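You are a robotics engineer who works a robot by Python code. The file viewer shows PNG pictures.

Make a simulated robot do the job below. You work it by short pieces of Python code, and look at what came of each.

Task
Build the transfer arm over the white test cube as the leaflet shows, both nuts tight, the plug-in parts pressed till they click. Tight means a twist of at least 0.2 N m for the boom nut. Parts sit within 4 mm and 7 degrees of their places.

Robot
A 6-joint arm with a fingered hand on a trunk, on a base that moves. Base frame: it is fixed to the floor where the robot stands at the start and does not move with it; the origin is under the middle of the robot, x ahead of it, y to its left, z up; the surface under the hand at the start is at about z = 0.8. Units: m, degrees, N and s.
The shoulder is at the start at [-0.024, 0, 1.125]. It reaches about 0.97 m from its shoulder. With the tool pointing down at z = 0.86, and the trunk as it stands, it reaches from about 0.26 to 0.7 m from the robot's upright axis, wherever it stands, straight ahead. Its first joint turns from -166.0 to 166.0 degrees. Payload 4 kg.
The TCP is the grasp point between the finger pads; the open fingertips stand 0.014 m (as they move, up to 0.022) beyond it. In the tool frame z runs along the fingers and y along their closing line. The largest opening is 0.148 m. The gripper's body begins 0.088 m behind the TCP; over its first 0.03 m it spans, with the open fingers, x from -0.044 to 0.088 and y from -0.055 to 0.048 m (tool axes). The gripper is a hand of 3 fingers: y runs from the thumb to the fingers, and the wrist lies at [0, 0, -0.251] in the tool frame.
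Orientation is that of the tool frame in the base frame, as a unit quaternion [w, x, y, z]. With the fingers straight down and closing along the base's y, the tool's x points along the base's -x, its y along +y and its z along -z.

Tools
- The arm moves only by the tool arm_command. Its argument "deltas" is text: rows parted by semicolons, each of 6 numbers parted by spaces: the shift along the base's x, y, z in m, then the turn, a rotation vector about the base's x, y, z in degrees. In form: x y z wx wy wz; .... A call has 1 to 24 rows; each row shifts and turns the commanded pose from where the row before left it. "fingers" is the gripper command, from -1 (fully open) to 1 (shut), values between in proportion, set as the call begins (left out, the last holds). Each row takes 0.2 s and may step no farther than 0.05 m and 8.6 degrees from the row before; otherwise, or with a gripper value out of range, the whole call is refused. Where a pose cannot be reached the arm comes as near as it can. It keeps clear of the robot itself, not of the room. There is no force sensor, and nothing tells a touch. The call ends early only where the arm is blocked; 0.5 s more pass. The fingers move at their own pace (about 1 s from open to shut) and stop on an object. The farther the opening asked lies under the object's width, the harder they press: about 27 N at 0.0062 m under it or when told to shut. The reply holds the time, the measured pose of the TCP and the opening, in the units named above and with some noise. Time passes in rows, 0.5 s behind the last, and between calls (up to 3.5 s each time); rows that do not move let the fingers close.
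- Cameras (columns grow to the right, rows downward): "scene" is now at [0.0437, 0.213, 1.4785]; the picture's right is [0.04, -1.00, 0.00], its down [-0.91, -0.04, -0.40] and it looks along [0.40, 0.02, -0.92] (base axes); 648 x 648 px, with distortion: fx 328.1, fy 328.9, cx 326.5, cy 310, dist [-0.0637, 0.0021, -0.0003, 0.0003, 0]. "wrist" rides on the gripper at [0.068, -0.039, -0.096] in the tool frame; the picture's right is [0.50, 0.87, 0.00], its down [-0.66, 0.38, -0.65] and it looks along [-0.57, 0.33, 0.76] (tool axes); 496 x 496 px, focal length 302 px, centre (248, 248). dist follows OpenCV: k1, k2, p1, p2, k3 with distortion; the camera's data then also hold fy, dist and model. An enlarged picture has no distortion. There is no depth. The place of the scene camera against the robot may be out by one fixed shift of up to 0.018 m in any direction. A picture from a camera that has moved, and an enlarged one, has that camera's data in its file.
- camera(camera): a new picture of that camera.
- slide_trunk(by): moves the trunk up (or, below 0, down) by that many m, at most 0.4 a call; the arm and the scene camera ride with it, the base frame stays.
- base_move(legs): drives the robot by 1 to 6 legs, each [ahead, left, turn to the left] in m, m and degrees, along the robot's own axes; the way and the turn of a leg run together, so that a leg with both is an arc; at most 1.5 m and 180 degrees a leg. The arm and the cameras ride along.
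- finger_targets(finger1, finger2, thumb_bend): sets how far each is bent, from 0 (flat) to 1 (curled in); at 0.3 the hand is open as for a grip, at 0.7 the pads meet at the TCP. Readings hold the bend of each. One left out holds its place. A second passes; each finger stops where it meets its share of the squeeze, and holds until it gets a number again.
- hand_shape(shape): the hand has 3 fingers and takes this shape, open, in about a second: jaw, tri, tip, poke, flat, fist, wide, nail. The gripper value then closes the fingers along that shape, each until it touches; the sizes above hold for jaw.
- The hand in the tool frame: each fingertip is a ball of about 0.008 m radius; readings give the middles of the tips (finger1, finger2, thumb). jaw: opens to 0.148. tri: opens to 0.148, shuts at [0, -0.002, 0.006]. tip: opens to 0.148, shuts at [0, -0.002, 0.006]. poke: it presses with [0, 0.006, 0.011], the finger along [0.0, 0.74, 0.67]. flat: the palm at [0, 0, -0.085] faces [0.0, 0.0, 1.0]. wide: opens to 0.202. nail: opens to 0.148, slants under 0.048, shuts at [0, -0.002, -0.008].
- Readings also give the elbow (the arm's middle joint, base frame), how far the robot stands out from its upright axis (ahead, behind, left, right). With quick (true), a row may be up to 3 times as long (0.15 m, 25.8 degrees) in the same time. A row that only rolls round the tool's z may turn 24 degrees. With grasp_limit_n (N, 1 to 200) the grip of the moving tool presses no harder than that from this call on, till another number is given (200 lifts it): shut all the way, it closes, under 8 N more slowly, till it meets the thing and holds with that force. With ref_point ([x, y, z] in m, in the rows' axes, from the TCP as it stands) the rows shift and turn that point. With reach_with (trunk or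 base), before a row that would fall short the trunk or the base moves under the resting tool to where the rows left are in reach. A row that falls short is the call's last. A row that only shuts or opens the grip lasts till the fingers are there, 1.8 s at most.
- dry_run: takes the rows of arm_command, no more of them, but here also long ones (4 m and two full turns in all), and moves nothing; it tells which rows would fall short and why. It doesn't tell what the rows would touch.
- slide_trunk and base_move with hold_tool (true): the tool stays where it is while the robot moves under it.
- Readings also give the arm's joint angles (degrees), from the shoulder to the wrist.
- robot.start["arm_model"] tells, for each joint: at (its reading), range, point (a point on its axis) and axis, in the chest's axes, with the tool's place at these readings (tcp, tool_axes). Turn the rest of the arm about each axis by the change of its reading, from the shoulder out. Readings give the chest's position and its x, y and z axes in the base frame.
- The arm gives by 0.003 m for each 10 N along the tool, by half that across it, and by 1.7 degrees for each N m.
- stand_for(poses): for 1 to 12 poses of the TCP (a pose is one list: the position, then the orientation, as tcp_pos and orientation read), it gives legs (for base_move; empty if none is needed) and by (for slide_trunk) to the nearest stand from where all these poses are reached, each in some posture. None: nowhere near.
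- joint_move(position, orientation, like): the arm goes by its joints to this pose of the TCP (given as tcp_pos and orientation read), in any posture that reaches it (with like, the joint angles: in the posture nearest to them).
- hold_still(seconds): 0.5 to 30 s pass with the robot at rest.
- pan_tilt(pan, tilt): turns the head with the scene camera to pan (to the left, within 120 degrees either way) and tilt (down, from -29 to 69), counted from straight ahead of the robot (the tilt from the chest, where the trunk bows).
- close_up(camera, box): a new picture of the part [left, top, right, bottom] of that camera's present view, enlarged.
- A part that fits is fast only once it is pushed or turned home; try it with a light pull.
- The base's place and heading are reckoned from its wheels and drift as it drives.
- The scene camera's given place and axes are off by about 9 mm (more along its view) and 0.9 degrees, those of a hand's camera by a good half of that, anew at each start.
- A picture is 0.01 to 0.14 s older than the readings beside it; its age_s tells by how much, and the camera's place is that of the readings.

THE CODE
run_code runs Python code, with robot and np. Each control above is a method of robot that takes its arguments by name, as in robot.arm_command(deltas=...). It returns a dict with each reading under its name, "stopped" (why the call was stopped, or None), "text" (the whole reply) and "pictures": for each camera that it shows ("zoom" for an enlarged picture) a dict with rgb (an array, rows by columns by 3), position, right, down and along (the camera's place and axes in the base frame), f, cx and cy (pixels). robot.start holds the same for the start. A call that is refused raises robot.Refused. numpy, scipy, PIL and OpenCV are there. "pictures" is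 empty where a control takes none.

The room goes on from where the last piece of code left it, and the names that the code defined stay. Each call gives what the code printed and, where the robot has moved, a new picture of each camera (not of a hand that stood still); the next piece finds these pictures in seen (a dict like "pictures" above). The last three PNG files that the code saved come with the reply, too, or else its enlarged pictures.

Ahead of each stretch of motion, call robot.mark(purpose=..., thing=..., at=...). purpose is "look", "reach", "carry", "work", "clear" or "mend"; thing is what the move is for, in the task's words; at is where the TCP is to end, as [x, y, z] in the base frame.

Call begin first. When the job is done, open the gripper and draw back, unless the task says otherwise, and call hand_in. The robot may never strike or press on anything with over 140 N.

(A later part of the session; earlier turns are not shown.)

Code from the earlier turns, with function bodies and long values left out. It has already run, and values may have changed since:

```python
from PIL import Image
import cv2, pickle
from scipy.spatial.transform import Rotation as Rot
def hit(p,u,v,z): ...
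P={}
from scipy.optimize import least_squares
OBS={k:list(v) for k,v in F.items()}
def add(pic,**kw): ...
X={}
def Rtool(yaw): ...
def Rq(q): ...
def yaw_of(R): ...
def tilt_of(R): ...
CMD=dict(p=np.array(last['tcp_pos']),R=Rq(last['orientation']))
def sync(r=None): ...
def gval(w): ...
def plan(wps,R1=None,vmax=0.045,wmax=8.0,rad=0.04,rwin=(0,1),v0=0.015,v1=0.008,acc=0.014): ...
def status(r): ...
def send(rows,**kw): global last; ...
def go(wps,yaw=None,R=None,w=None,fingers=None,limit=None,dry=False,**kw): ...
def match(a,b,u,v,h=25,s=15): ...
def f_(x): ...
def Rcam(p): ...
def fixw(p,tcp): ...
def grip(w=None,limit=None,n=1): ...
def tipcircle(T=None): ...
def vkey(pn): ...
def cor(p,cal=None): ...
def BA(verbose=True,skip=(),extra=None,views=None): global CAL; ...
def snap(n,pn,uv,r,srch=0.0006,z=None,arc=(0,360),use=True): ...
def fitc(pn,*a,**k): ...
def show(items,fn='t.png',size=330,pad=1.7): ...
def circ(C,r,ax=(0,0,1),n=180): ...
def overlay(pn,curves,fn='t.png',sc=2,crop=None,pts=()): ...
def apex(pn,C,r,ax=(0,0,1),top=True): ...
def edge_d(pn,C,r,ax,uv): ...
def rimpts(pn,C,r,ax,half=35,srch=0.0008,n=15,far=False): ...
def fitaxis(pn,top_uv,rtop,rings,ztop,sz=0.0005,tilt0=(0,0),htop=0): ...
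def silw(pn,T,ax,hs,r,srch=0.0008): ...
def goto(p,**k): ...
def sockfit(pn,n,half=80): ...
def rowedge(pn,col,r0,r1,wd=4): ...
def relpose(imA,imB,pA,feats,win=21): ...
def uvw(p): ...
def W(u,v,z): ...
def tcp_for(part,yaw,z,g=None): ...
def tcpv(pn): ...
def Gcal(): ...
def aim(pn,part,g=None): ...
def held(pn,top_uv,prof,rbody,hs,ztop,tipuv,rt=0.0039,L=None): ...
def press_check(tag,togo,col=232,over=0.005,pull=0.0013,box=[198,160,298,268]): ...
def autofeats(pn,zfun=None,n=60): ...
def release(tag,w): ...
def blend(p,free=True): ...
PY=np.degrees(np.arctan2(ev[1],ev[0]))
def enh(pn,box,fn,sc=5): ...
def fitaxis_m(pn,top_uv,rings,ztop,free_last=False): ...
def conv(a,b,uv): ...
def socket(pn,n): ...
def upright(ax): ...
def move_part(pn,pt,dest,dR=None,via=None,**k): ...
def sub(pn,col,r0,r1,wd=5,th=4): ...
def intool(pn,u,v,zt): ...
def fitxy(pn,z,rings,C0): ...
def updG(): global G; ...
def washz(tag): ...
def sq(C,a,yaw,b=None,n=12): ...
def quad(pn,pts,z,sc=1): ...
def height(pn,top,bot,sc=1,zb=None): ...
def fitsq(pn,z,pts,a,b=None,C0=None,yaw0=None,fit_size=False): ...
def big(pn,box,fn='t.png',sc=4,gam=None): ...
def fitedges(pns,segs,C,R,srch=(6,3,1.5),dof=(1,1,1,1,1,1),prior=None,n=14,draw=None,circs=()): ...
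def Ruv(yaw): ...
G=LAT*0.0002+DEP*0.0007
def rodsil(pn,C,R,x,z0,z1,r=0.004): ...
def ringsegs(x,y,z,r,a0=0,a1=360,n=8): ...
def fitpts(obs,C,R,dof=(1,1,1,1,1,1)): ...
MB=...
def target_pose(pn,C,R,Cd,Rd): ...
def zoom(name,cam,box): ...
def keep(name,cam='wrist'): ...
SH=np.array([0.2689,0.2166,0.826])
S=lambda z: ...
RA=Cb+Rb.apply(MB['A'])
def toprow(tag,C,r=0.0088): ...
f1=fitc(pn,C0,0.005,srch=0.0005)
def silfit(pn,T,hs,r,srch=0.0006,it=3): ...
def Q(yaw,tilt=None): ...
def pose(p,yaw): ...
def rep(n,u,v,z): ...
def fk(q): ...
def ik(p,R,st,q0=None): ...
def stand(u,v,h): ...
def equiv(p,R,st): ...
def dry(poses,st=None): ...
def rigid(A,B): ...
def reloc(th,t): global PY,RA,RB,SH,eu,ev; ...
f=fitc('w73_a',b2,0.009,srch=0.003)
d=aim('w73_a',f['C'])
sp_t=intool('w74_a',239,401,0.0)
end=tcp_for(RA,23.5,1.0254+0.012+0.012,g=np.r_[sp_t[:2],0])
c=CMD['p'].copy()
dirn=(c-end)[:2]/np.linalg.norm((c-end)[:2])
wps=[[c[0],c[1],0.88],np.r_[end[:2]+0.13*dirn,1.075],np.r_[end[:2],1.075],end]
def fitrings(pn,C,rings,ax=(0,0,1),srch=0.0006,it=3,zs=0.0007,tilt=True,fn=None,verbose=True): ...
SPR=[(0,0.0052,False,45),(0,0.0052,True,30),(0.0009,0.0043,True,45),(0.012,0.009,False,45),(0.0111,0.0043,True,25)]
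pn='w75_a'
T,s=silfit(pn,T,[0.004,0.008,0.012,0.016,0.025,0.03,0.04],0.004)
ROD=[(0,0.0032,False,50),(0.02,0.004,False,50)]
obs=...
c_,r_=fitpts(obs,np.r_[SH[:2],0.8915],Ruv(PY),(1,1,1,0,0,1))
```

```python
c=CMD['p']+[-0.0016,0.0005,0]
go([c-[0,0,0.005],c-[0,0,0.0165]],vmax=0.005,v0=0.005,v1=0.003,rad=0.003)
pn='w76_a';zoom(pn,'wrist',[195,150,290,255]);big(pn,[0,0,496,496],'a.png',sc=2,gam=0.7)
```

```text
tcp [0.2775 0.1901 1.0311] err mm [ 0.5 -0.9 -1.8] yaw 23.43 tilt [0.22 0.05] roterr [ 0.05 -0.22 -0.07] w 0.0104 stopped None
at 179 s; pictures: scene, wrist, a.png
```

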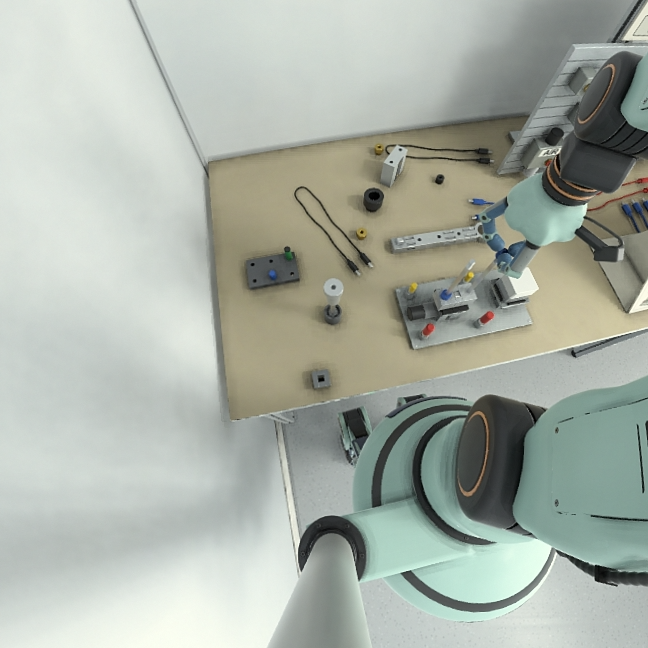

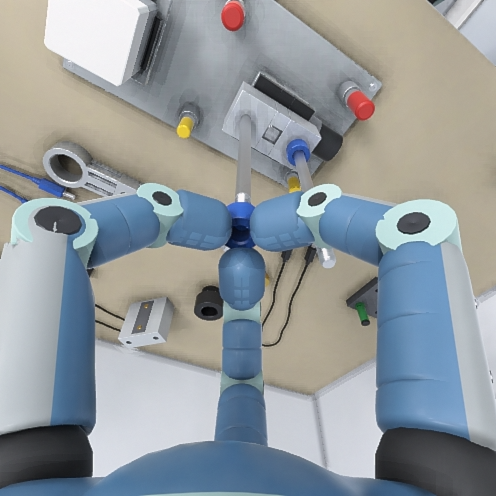

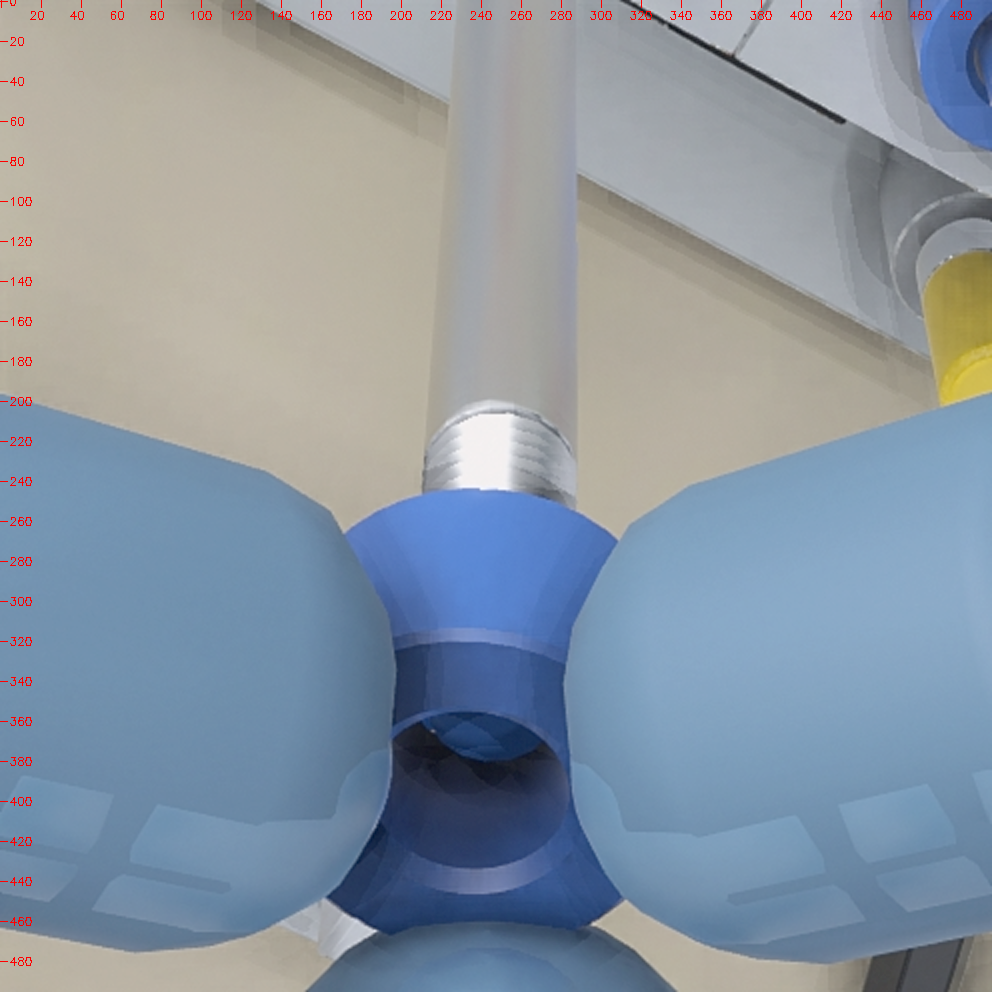

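```python
c=CMD['p']+[-0.00025,0.0002,0]
go([[c[0],c[1],0.957]],v0=0.004,acc=0.005,vmax=0.018,v1=0.008)
zoom('w77_a','wrist',[175,130,310,330]);keep('w77')
Image.fromarray(P['w77']['rgb']).save('b.png')
robot.mark(purpose='clear',thing='blue spacer',at=[c[0],c[1],1.06])
grip(0.032)
zoom('w78_a','wrist',[175,100,340,260]);big('w78_a',[0,0,496,496],'a.png',sc=2,gam=0.7)
```

```text
tcp [0.2768 0.1915 0.9554] err mm [ 0.1  0.3 -1.6] yaw 23.43 tilt [0.22 0.05] roterr [ 0.05 -0.22 -0.07] w 0.0103 stopped None
tcp [0.277  0.1915 0.9555] err mm [ 0.3  0.3 -1.5] yaw 23.43 tilt [0.22 0.05] roterr [ 0.05 -0.22 -0.07] w 0.0306 stopped None
tips [[0.0203, 0.0119, -0.0082], [-0.0206, 0.0115, -0.0082], [0.0002, -0.0246, -0.0073]] bend [0.66, 0.66, 0.55]
at 182 s; pictures: scene, wrist, b.png, a.png
```

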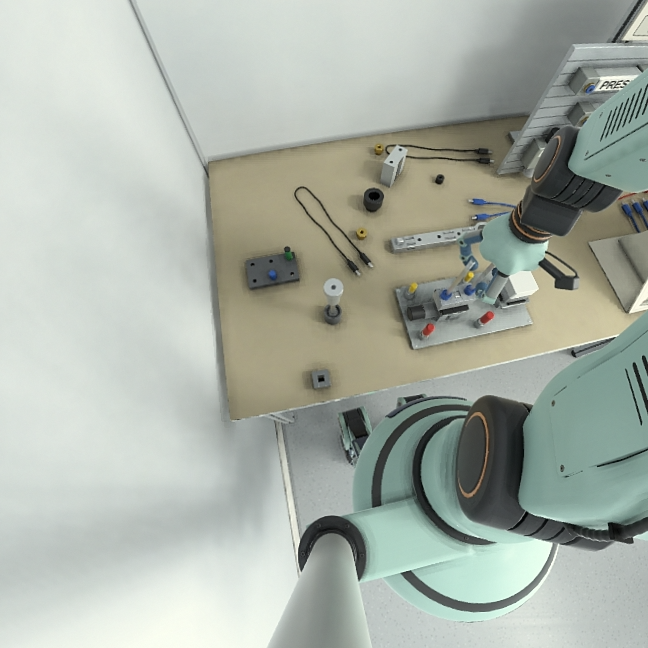

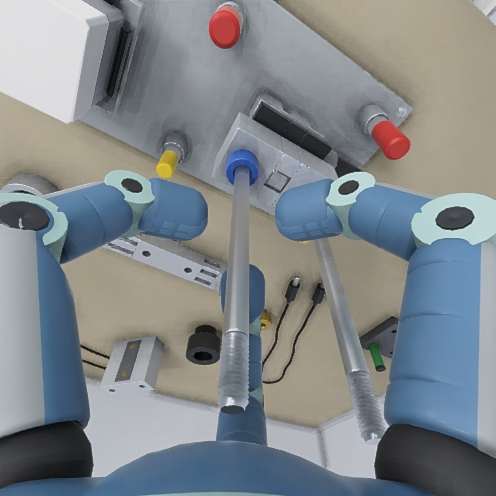

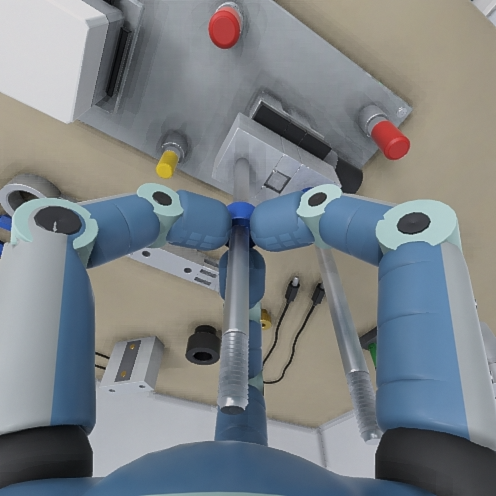

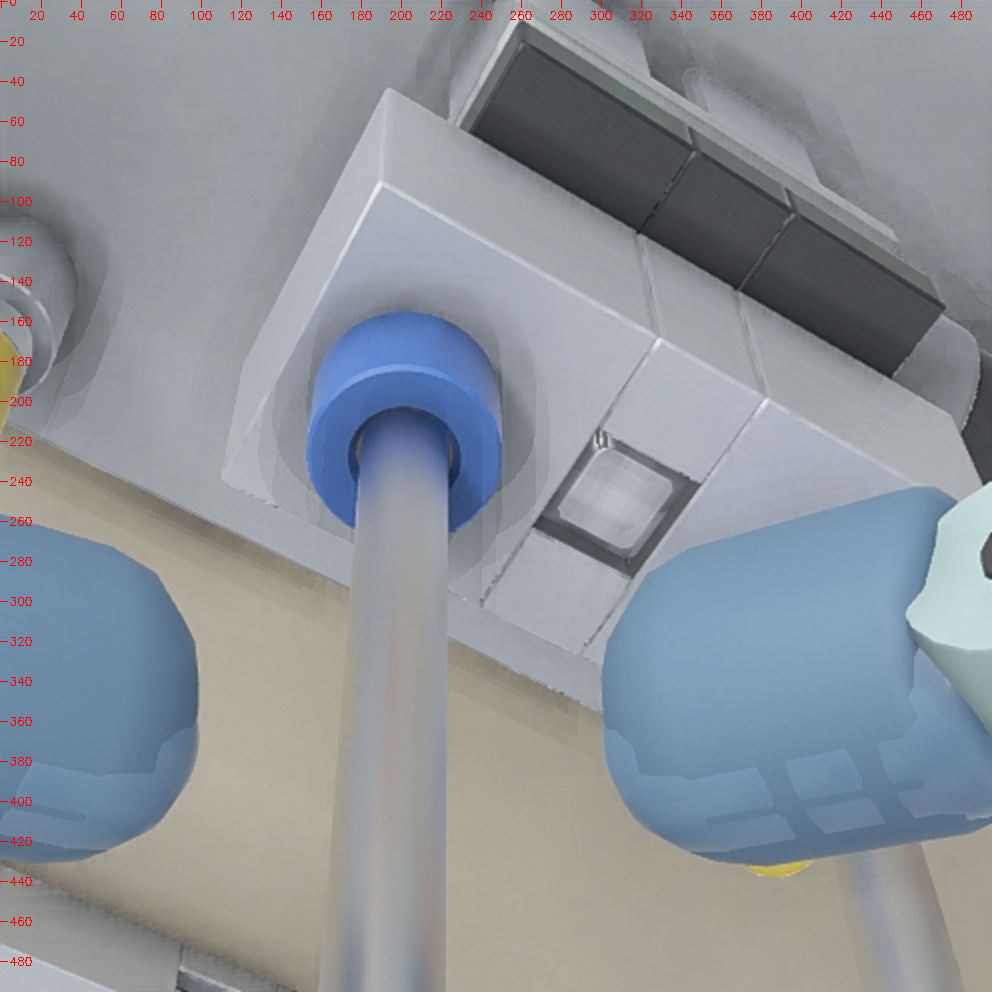

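```python
zoom('w78_b','wrist',[90,320,180,410]);big('w78_b',[0,0,496,496],'a.png',sc=2)
zoom('s14_a','scene',[350,130,430,215]);big('s14_a',[0,0,648,648],'b.png',sc=1)
print([ (k,v) for k,v in OBS.items() if k.startswith('cyl')])
print({k:v for k,v in X.items() if k.startswith('cyl')})
import glob;print(sorted(glob.glob('*leaf*'))[:20]);print([k for k in P if 'leaf' in k or k.startswith('L')][:30])
```

```text
[('cylA', [('w0_b', 310, 434), ('s1_a', 205, 151), ('s2_c', 391, 117), ('w1_b', 292, 428), ('w2b_d', 228, 435), ('w5_d', 267, 483), ('w54_g', 123, 283.5)]), ('cylB', [('w0_b', 389, 385), ('s1_a', 170, 246), ('s2_c', 323, 169), ('w1_b', 370, 381), ('w2b_d', 194.5, 385), ('w5_d', 348, 454), ('w54_g', 357, 258.5)])]
{'cylA': array([0.643 , 0.3629, 0.8689]), 'cylB': array([0.5981, 0.3797, 0.8688])}
['leaf0.png', 'leaf1.png']
[]
at 182 s; pictures: a.png, b.png
```

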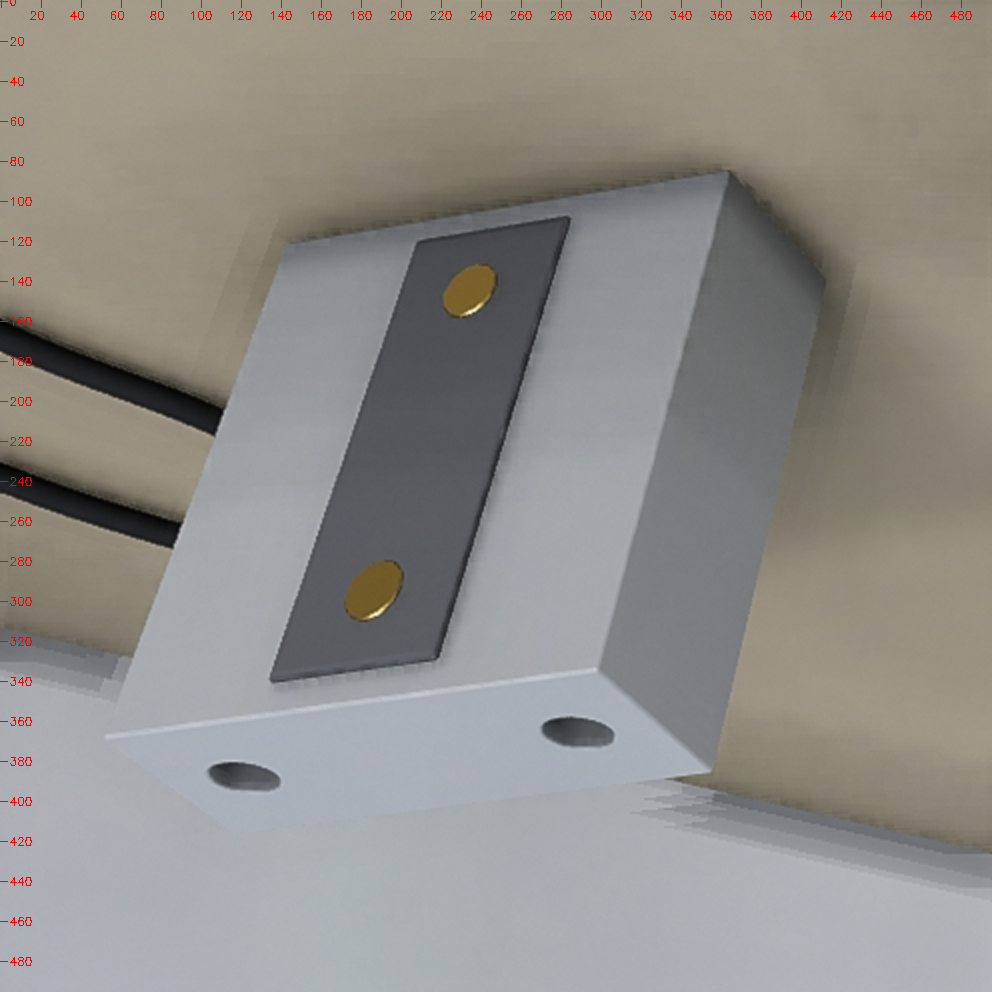

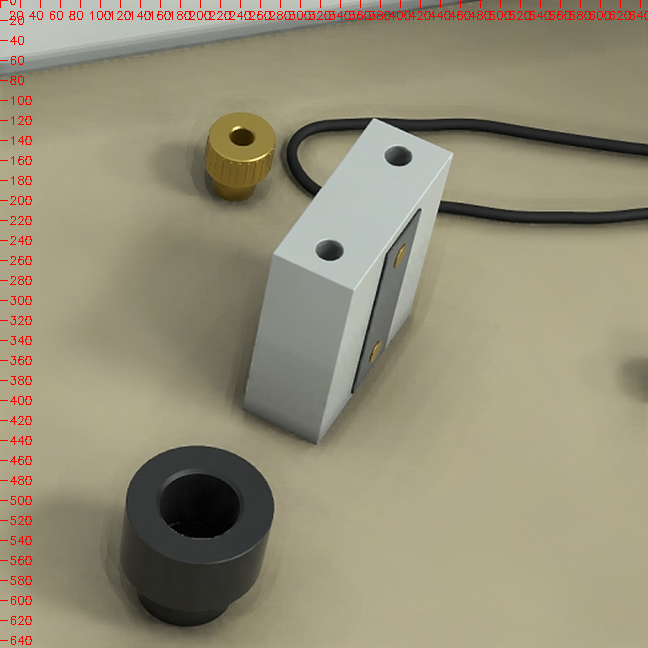

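View /leaf0.png

```text
The path /leaf0.png does not exist. Please provide a valid path.
```

```python
import os;print(os.getcwd());print([ (f,Image.open(f).size) for f in sorted(glob.glob('*.png')) if not f[0].isdigit()])
print([ (k,P[k]['rgb'].shape[0]) for k in P][:80])
add('w78_b',cylA=(122,388),cylB=(289,366));add('s14_a',cylA=(398,156),cylB=(329,250))
pn='w78_b';p=cor(P[pn])
A_=hit(p,122,388,0.8688);B_=hit(p,289,366,0.8688);print(A_,B_,np.linalg.norm(A_-B_))
Cc=(A_+B_)/2;yc=np.degrees(np.arctan2(*(A_-B_)[[1,0]]))+90;print(Cc,yc)
for q in [(53,368),(299,334),(356,385),(118,415)]: print(Ruv(yc).inv().apply(hit(p,*q,0.8688)-Cc)*1e3)
for q in [(143,121),(364,85),(412,138)]: print(Ruv(yc).inv().apply(hit(p,*q,0.7985)-Cc)*1e3)
Image.open('leaf0.png').save('a.png');Image.open('leaf1.png').save('b.png')
```

```text
/workdir/runs/start0
[('a.png', (992, 992)), ('b.png', (648, 648)), ('c.png', (648, 648)), ('l1.png', (648, 648)), ('l2.png', (648, 648)), ('leaf0.png', (1560, 1140)), ('leaf1.png', (1500, 1100)), ('s.png', (1037, 1037)), ('t.png', (1296, 1296)), ('t0.png', (992, 992)), ('t1.png', (880, 880)), ('t2.png', (992, 992)), ('t3.png', (1296, 1296)), ('w.png', (992, 992))]
[('s0', 648), ('w0', 496), ('s1', 648), ('s1_a', 648), ('s1_b', 648), ('s1_c', 648), ('s1_l1', 648), ('s1_l2', 648), ('w0_a', 496), ('w0_b', 496), ('w0_c', 496), ('w0_d', 496), ('w0_e', 496), ('w0_f', 496), ('s1_d', 648), ('s1_e', 648), ('s1_f', 648), ('s1_body', 648), ('s2', 648), ('w1', 496), ('s2_a', 648), ('s2_b', 648), ('s2_c', 648), ('s2_d', 648), ('s2_e', 648), ('w1_a', 496), ('w1_b', 496), ('w1_e', 496), ('w1_g', 496), ('s0_a', 648), ('s0_b', 648), ('s0_l', 648), ('w2', 496), ('w2_a', 496), ('w2_b', 496), ('w2_c', 496), ('w2_d', 496), ('s3', 648), ('w2b', 496), ('s3_a', 648), ('s3_b', 648),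 ('w2b_a', 496), ('w2b_b', 496), ('w2b_c', 496), ('w2b_d', 496), ('w3', 496), ('w3_a', 496), ('w3_b', 496), ('w4', 496), ('w4_a', 496), ('w4_b', 496), ('w4_c', 496), ('w5', 496), ('w5_a', 496), ('w5_p', 496), ('w5_s', 496), ('w5_b', 496), ('w5_c', 496), ('w5_d', 496), ('w5_e', 496), ('w6_p', 496), ('w6_s', 496), ('w7_s', 496), ('w8_s', 496), ('w9_s', 496), ('w100_s', 496), ('w101_s', 496), ('w102_s', 496), ('w103_s', 496), ('w11_s', 496), ('w120_s', 496), ('w121_s', 496), ('w122_s', 496), ('w123_s', 496), ('w124_s', 496), ('w125_s', 496), ('w130_s', 496), ('w131_s', 496), ('w140_s', 496), ('w140', 496)]
[0.6423 0.3638 0.8688] [0.5974 0.3806 0.8688] 0.04795999577998764
[0.6199 0.3722 0.8688] 69.39809073605696
[ 34.3087 -14.9256   0.    ]
[-35.1796 -15.2537   0.    ]
[-35.1092  14.4773   0.    ]
[34.2546 14.1816  0.    ]
[ 35.3656 -14.1621 -70.3   ]
[-34.1031 -13.9378 -70.3   ]
[-34.5353  14.7331 -70.3   ]
at 182 s; pictures: a.png, b.png
```

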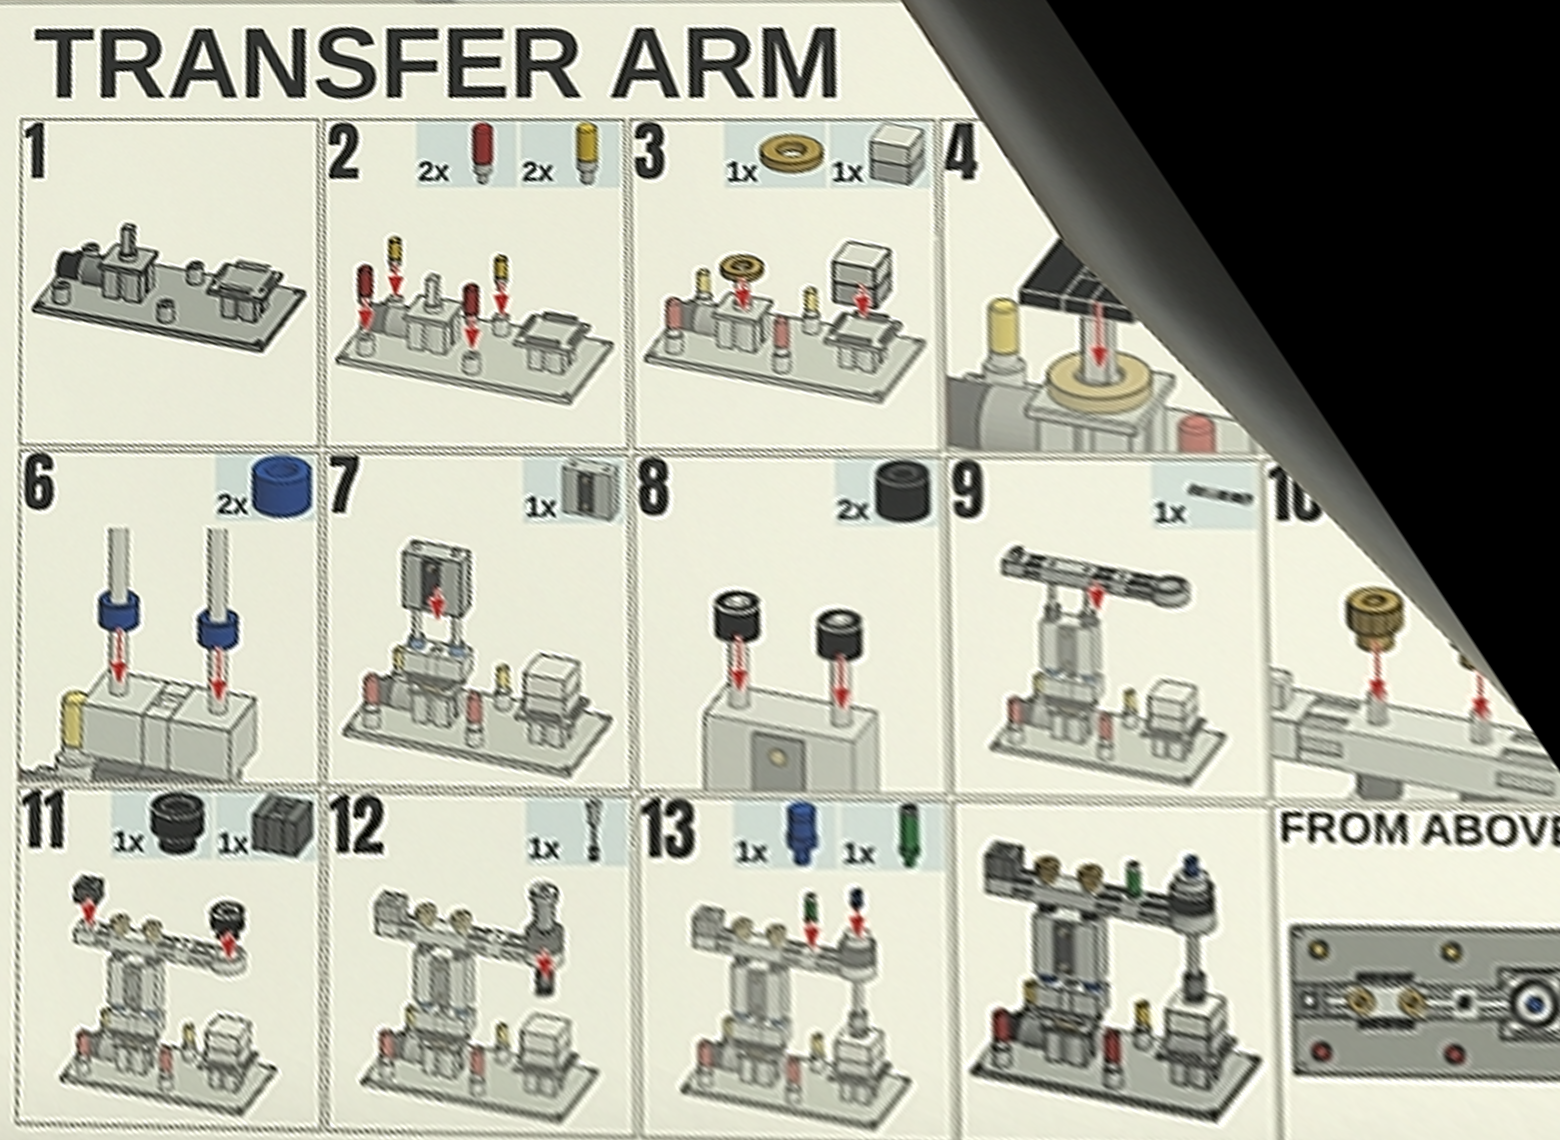

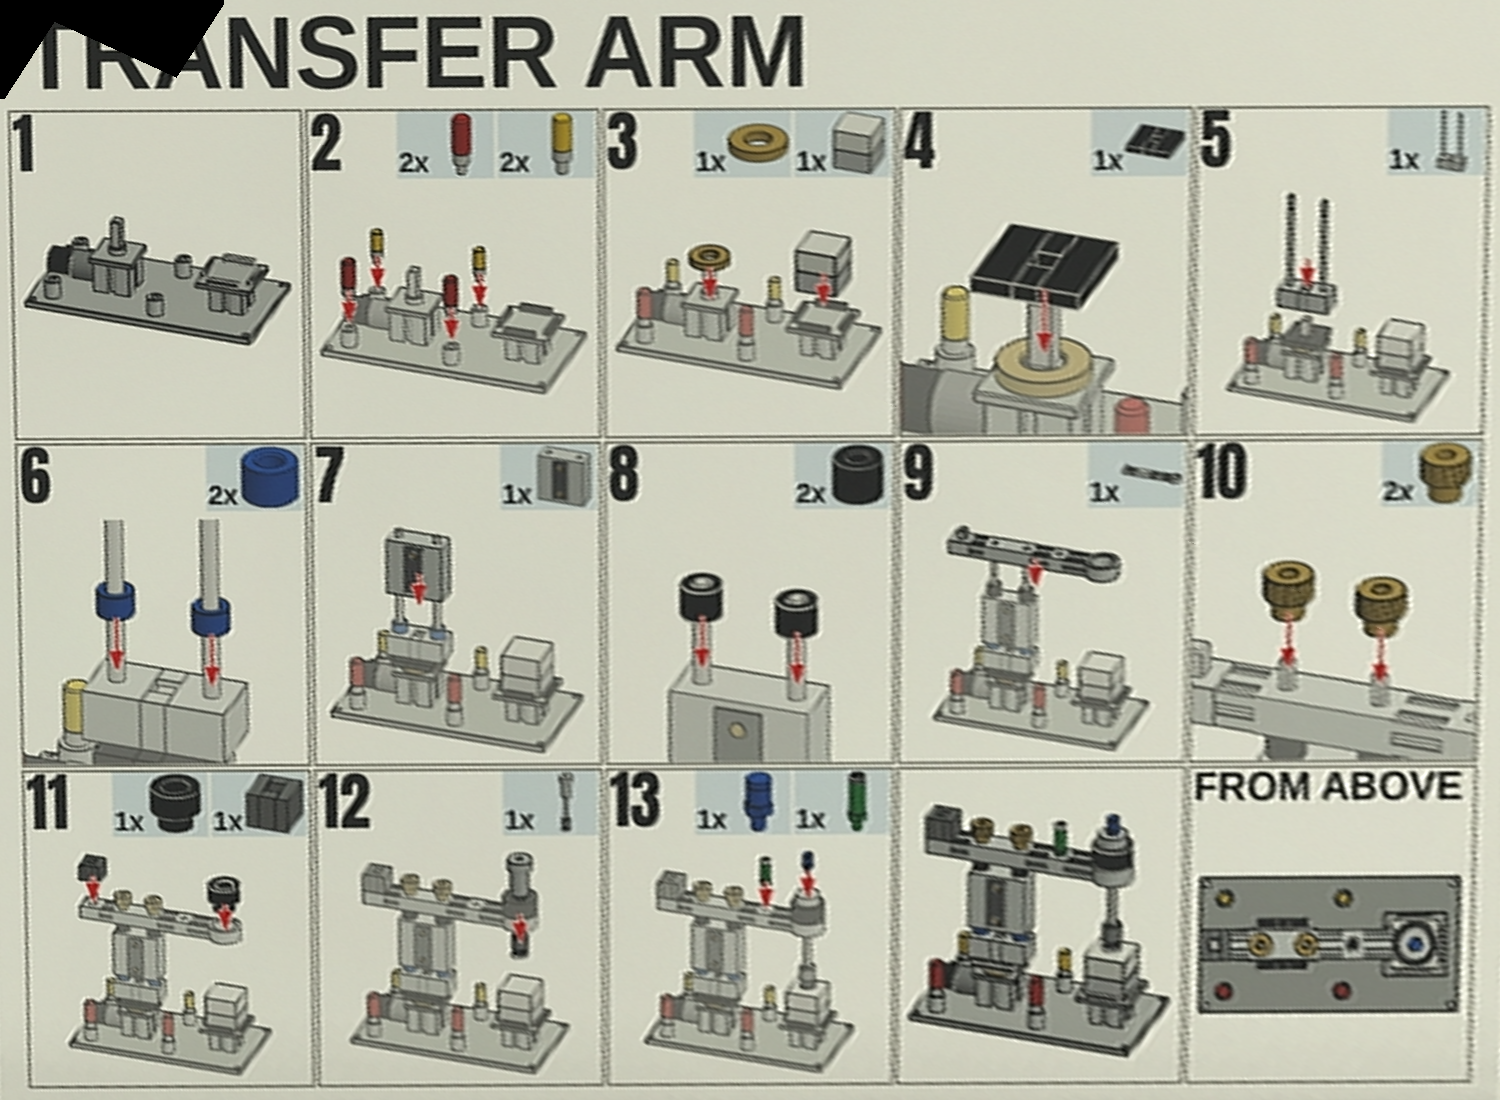

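```python
CMD['R']=Rot.from_rotvec(np.radians([0.1,-0.22,-0.05]))*CMD['R']   # the slight lean the readings have shown since the base moved
last=robot.hand_shape(shape='jaw');print(last['fingertips'],last['width'])
psi=yc-90
GC=np.array([0,-0.0072,0])
e=tcp_for(Cc,psi,0.8688+0.035,g=GC+G)
robot.mark(purpose='reach',thing='cylinder body',at=[e[0],e[1],0.853])
c=CMD['p'].copy()
wps=[[c[0],c[1],1.085],np.r_[e[:2]*0.9+c[:2]*0.1,0.99],e]
go(wps,yaw=psi,rwin=(0.28,0.9),rad=[0.03,0.06],dry=True)
go(wps,yaw=psi,rwin=(0.28,0.9),rad=[0.03,0.06],w=0.085,limit=200)
pn='w79_a';zoom(pn,'wrist',[140,50,360,280]);big(pn,[0,0,496,496],'a.png',sc=2)
print(last['fingertips'])
```

```text
[[0.0687, 0.0392, 0.0068], [-0.069, 0.04, 0.0067], [0.0006, -0.0794, 0.007]] 0.1439
16 every row is in reach
tcp [0.6228 0.3781 0.9013] err mm [ 1.1 -0.5 -2.5] yaw -20.62 tilt [ 0.11 -0.02] roterr [-0.02 -0.11 -0.02] w 0.0847 stopped None
[[0.0443, 0.0254, 0.0065], [-0.0442, 0.0246, 0.006], [-0.0004, -0.0507, 0.006]]
at 186 s; pictures: scene, wrist, a.png
```

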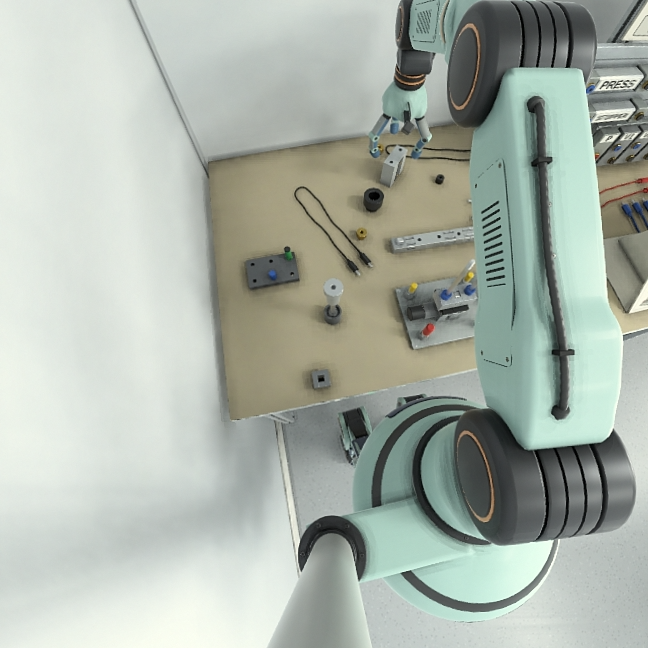

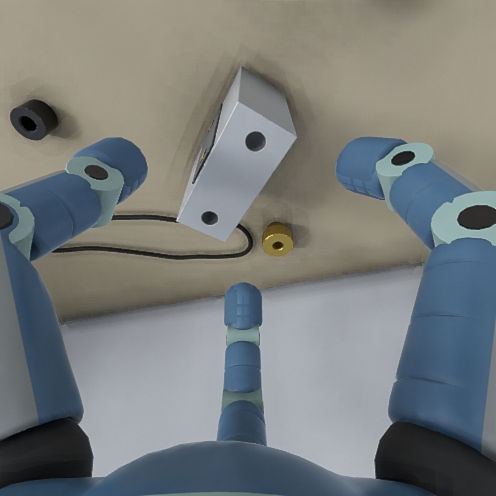

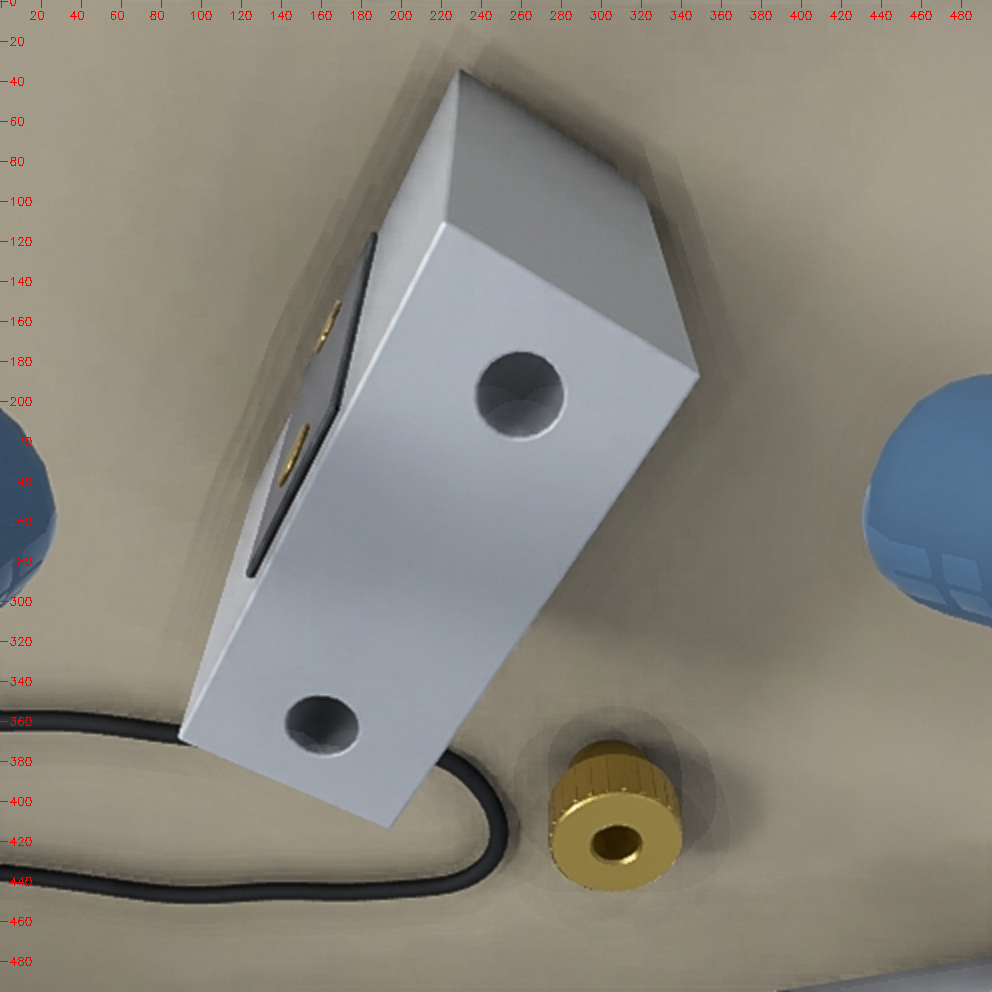

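```python
pn='w79_a';p=cor(P[pn])
fB=fitc(pn,hit(p,260,197,0.8688),0.0047,srch=0.001);fA=fitc(pn,hit(p,161,363,0.8688),0.0047,srch=0.001)
print(fA['C'],fA['r'],fB['C'],fB['r'],np.linalg.norm(fA['C']-fB['C']))
Cc=(fA['C']+fB['C'])/2;yc=np.degrees(np.arctan2(*(fA['C']-fB['C'])[[1,0]]))+90;print(Cc,yc)
for q in [(221.5,110.5),(349.5,187.5),(194,414),(89,368.5)]: print(Ruv(yc).inv().apply(hit(p,*q,0.8688)-Cc)*1e3)
for q in [(230,34),(321,95)]: print(Ruv(yc).inv().apply(hit(p,*q,0.7985)-Cc)*1e3)
zoom('w79_b','wrist',[236,198,320,282]);zoom('w79_c','wrist',[0,78,84,162])
fn_=fitc('w79_b',hit(cor(P['w79_b']),245,275,0.8209),0.012,srch=0.002);fk_=fitc('w79_c',hit(cor(P['w79_c']),160,268,0.8138),0.009,srch=0.002)
print(fn_['C'],fn_['r'],X['nutFar'],fk_['C'],fk_['r'],X['blk1'])
show([fA,fB,fn_,fk_],'b.png',pad=2.2)
print(aim(pn,Cc,GC+G)*1e3)
```

```text
[0.6408 0.3631 0.8688] 0.004472844922661295 [0.5958 0.3799 0.8688] 0.004482132084452332 0.0480762054046793
[0.6183 0.3715 0.8688] 69.57228521627269
[-34.811  -14.7532   0.    ]
[-34.924  14.874   0.   ]
[34.9285 14.8186  0.    ]
[ 34.7255 -14.75     0.    ]
[-34.7997 -14.4142 -70.3   ]
[-34.4713  15.4782 -70.3   ]
[0.6939 0.4164 0.8209] 0.012000819972417998 [0.6957 0.4159 0.8209] [0.6296 0.2467 0.8138] 0.01001538126838805 [0.6318 0.247  0.8138]
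[ -2.0471  -0.6719 -33.9701]
at 186 s; pictures: b.png
```

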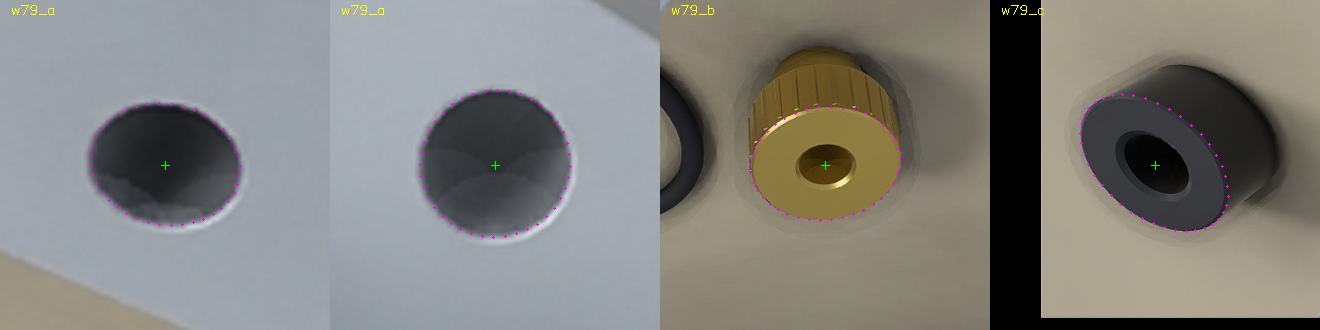

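```python
X['nutFar']=fn_['C'];X['blk1']=fk_['C']
GC=np.array([0,-0.0066,0]);d=aim(pn,Cc,GC+G);c=CMD['p']+[d[0],d[1],0]
go([c+[0,0,-0.012],c+[0,0,d[2]-0.016]],R=Rot.from_euler('z',yc-90-yaw_of(P[pn]['Rt']),degrees=True)*CMD['R'],rwin=(0,0.3),vmax=0.018,v0=0.01,v1=0.006,rad=0.006,w=0.07)
keep('w80');Image.fromarray(cv2.resize(P['w80']['rgb'],None,fx=2,fy=2,interpolation=cv2.INTER_CUBIC)).save('a.png')
```

```text
tcp [0.6212 0.3771 0.852 ] err mm [ 1.7 -0.3 -1.8] yaw -20.62 tilt [ 0.11 -0.02] roterr [-0.02 -0.11 -0.28] w 0.0696 stopped None
at 188 s; pictures: scene, wrist, a.png
```

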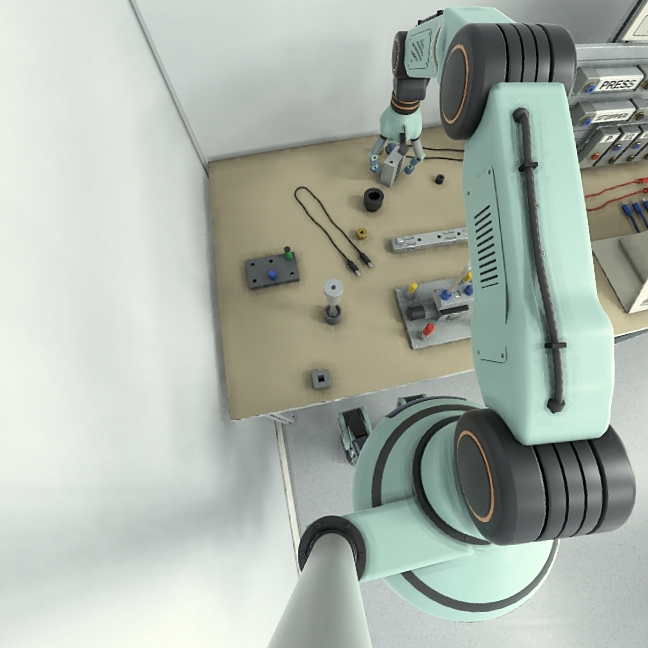

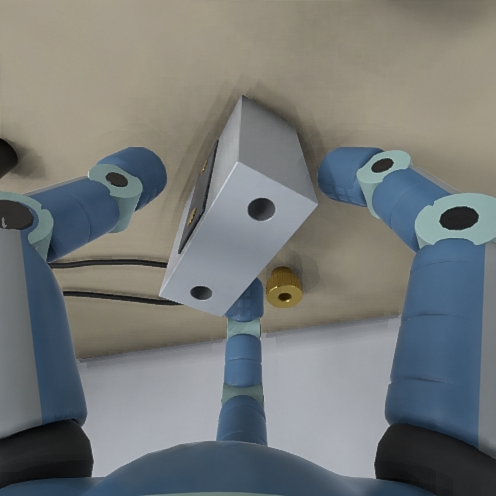

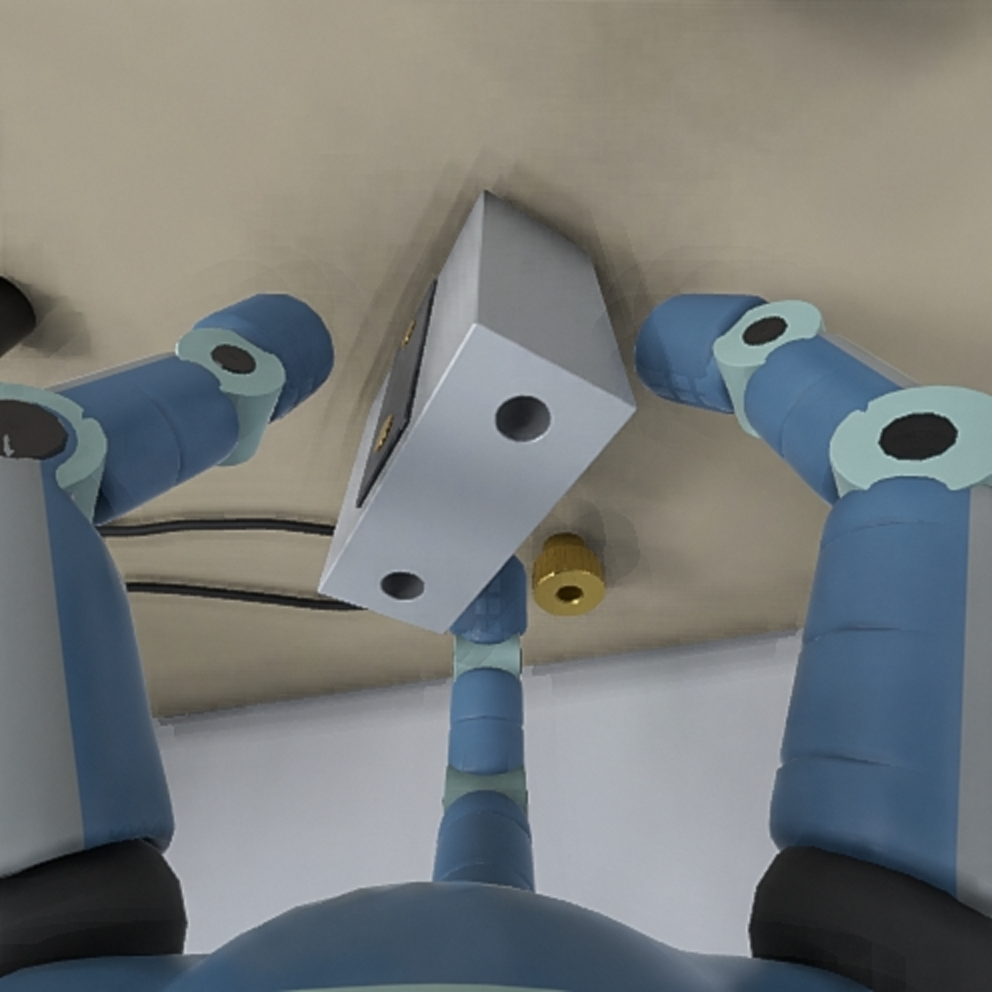

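```python
BOXC=[140,80,340,330]
zoom('w80_a','wrist',BOXC)
grip(limit=22)
zoom('w81_a','wrist',BOXC)
big('w80_a',[0,0,496,496],'a.png',sc=2);big('w81_a',[0,0,496,496],'b.png',sc=2)
```

```text
tcp [0.6212 0.3775 0.8518] err mm [ 1.7  0.1 -2. ] yaw -20.62 tilt [ 0.11 -0.02] roterr [-0.02 -0.11 -0.28] w 0.0389 stopped None
tips [[0.0224, 0.0137, 0.0058], [-0.0176, 0.0134, 0.0059], [0.0, -0.0295, 0.0055]] bend [0.6, 0.62, 0.58]
at 189 s; pictures: scene, wrist, a.png, b.png
```

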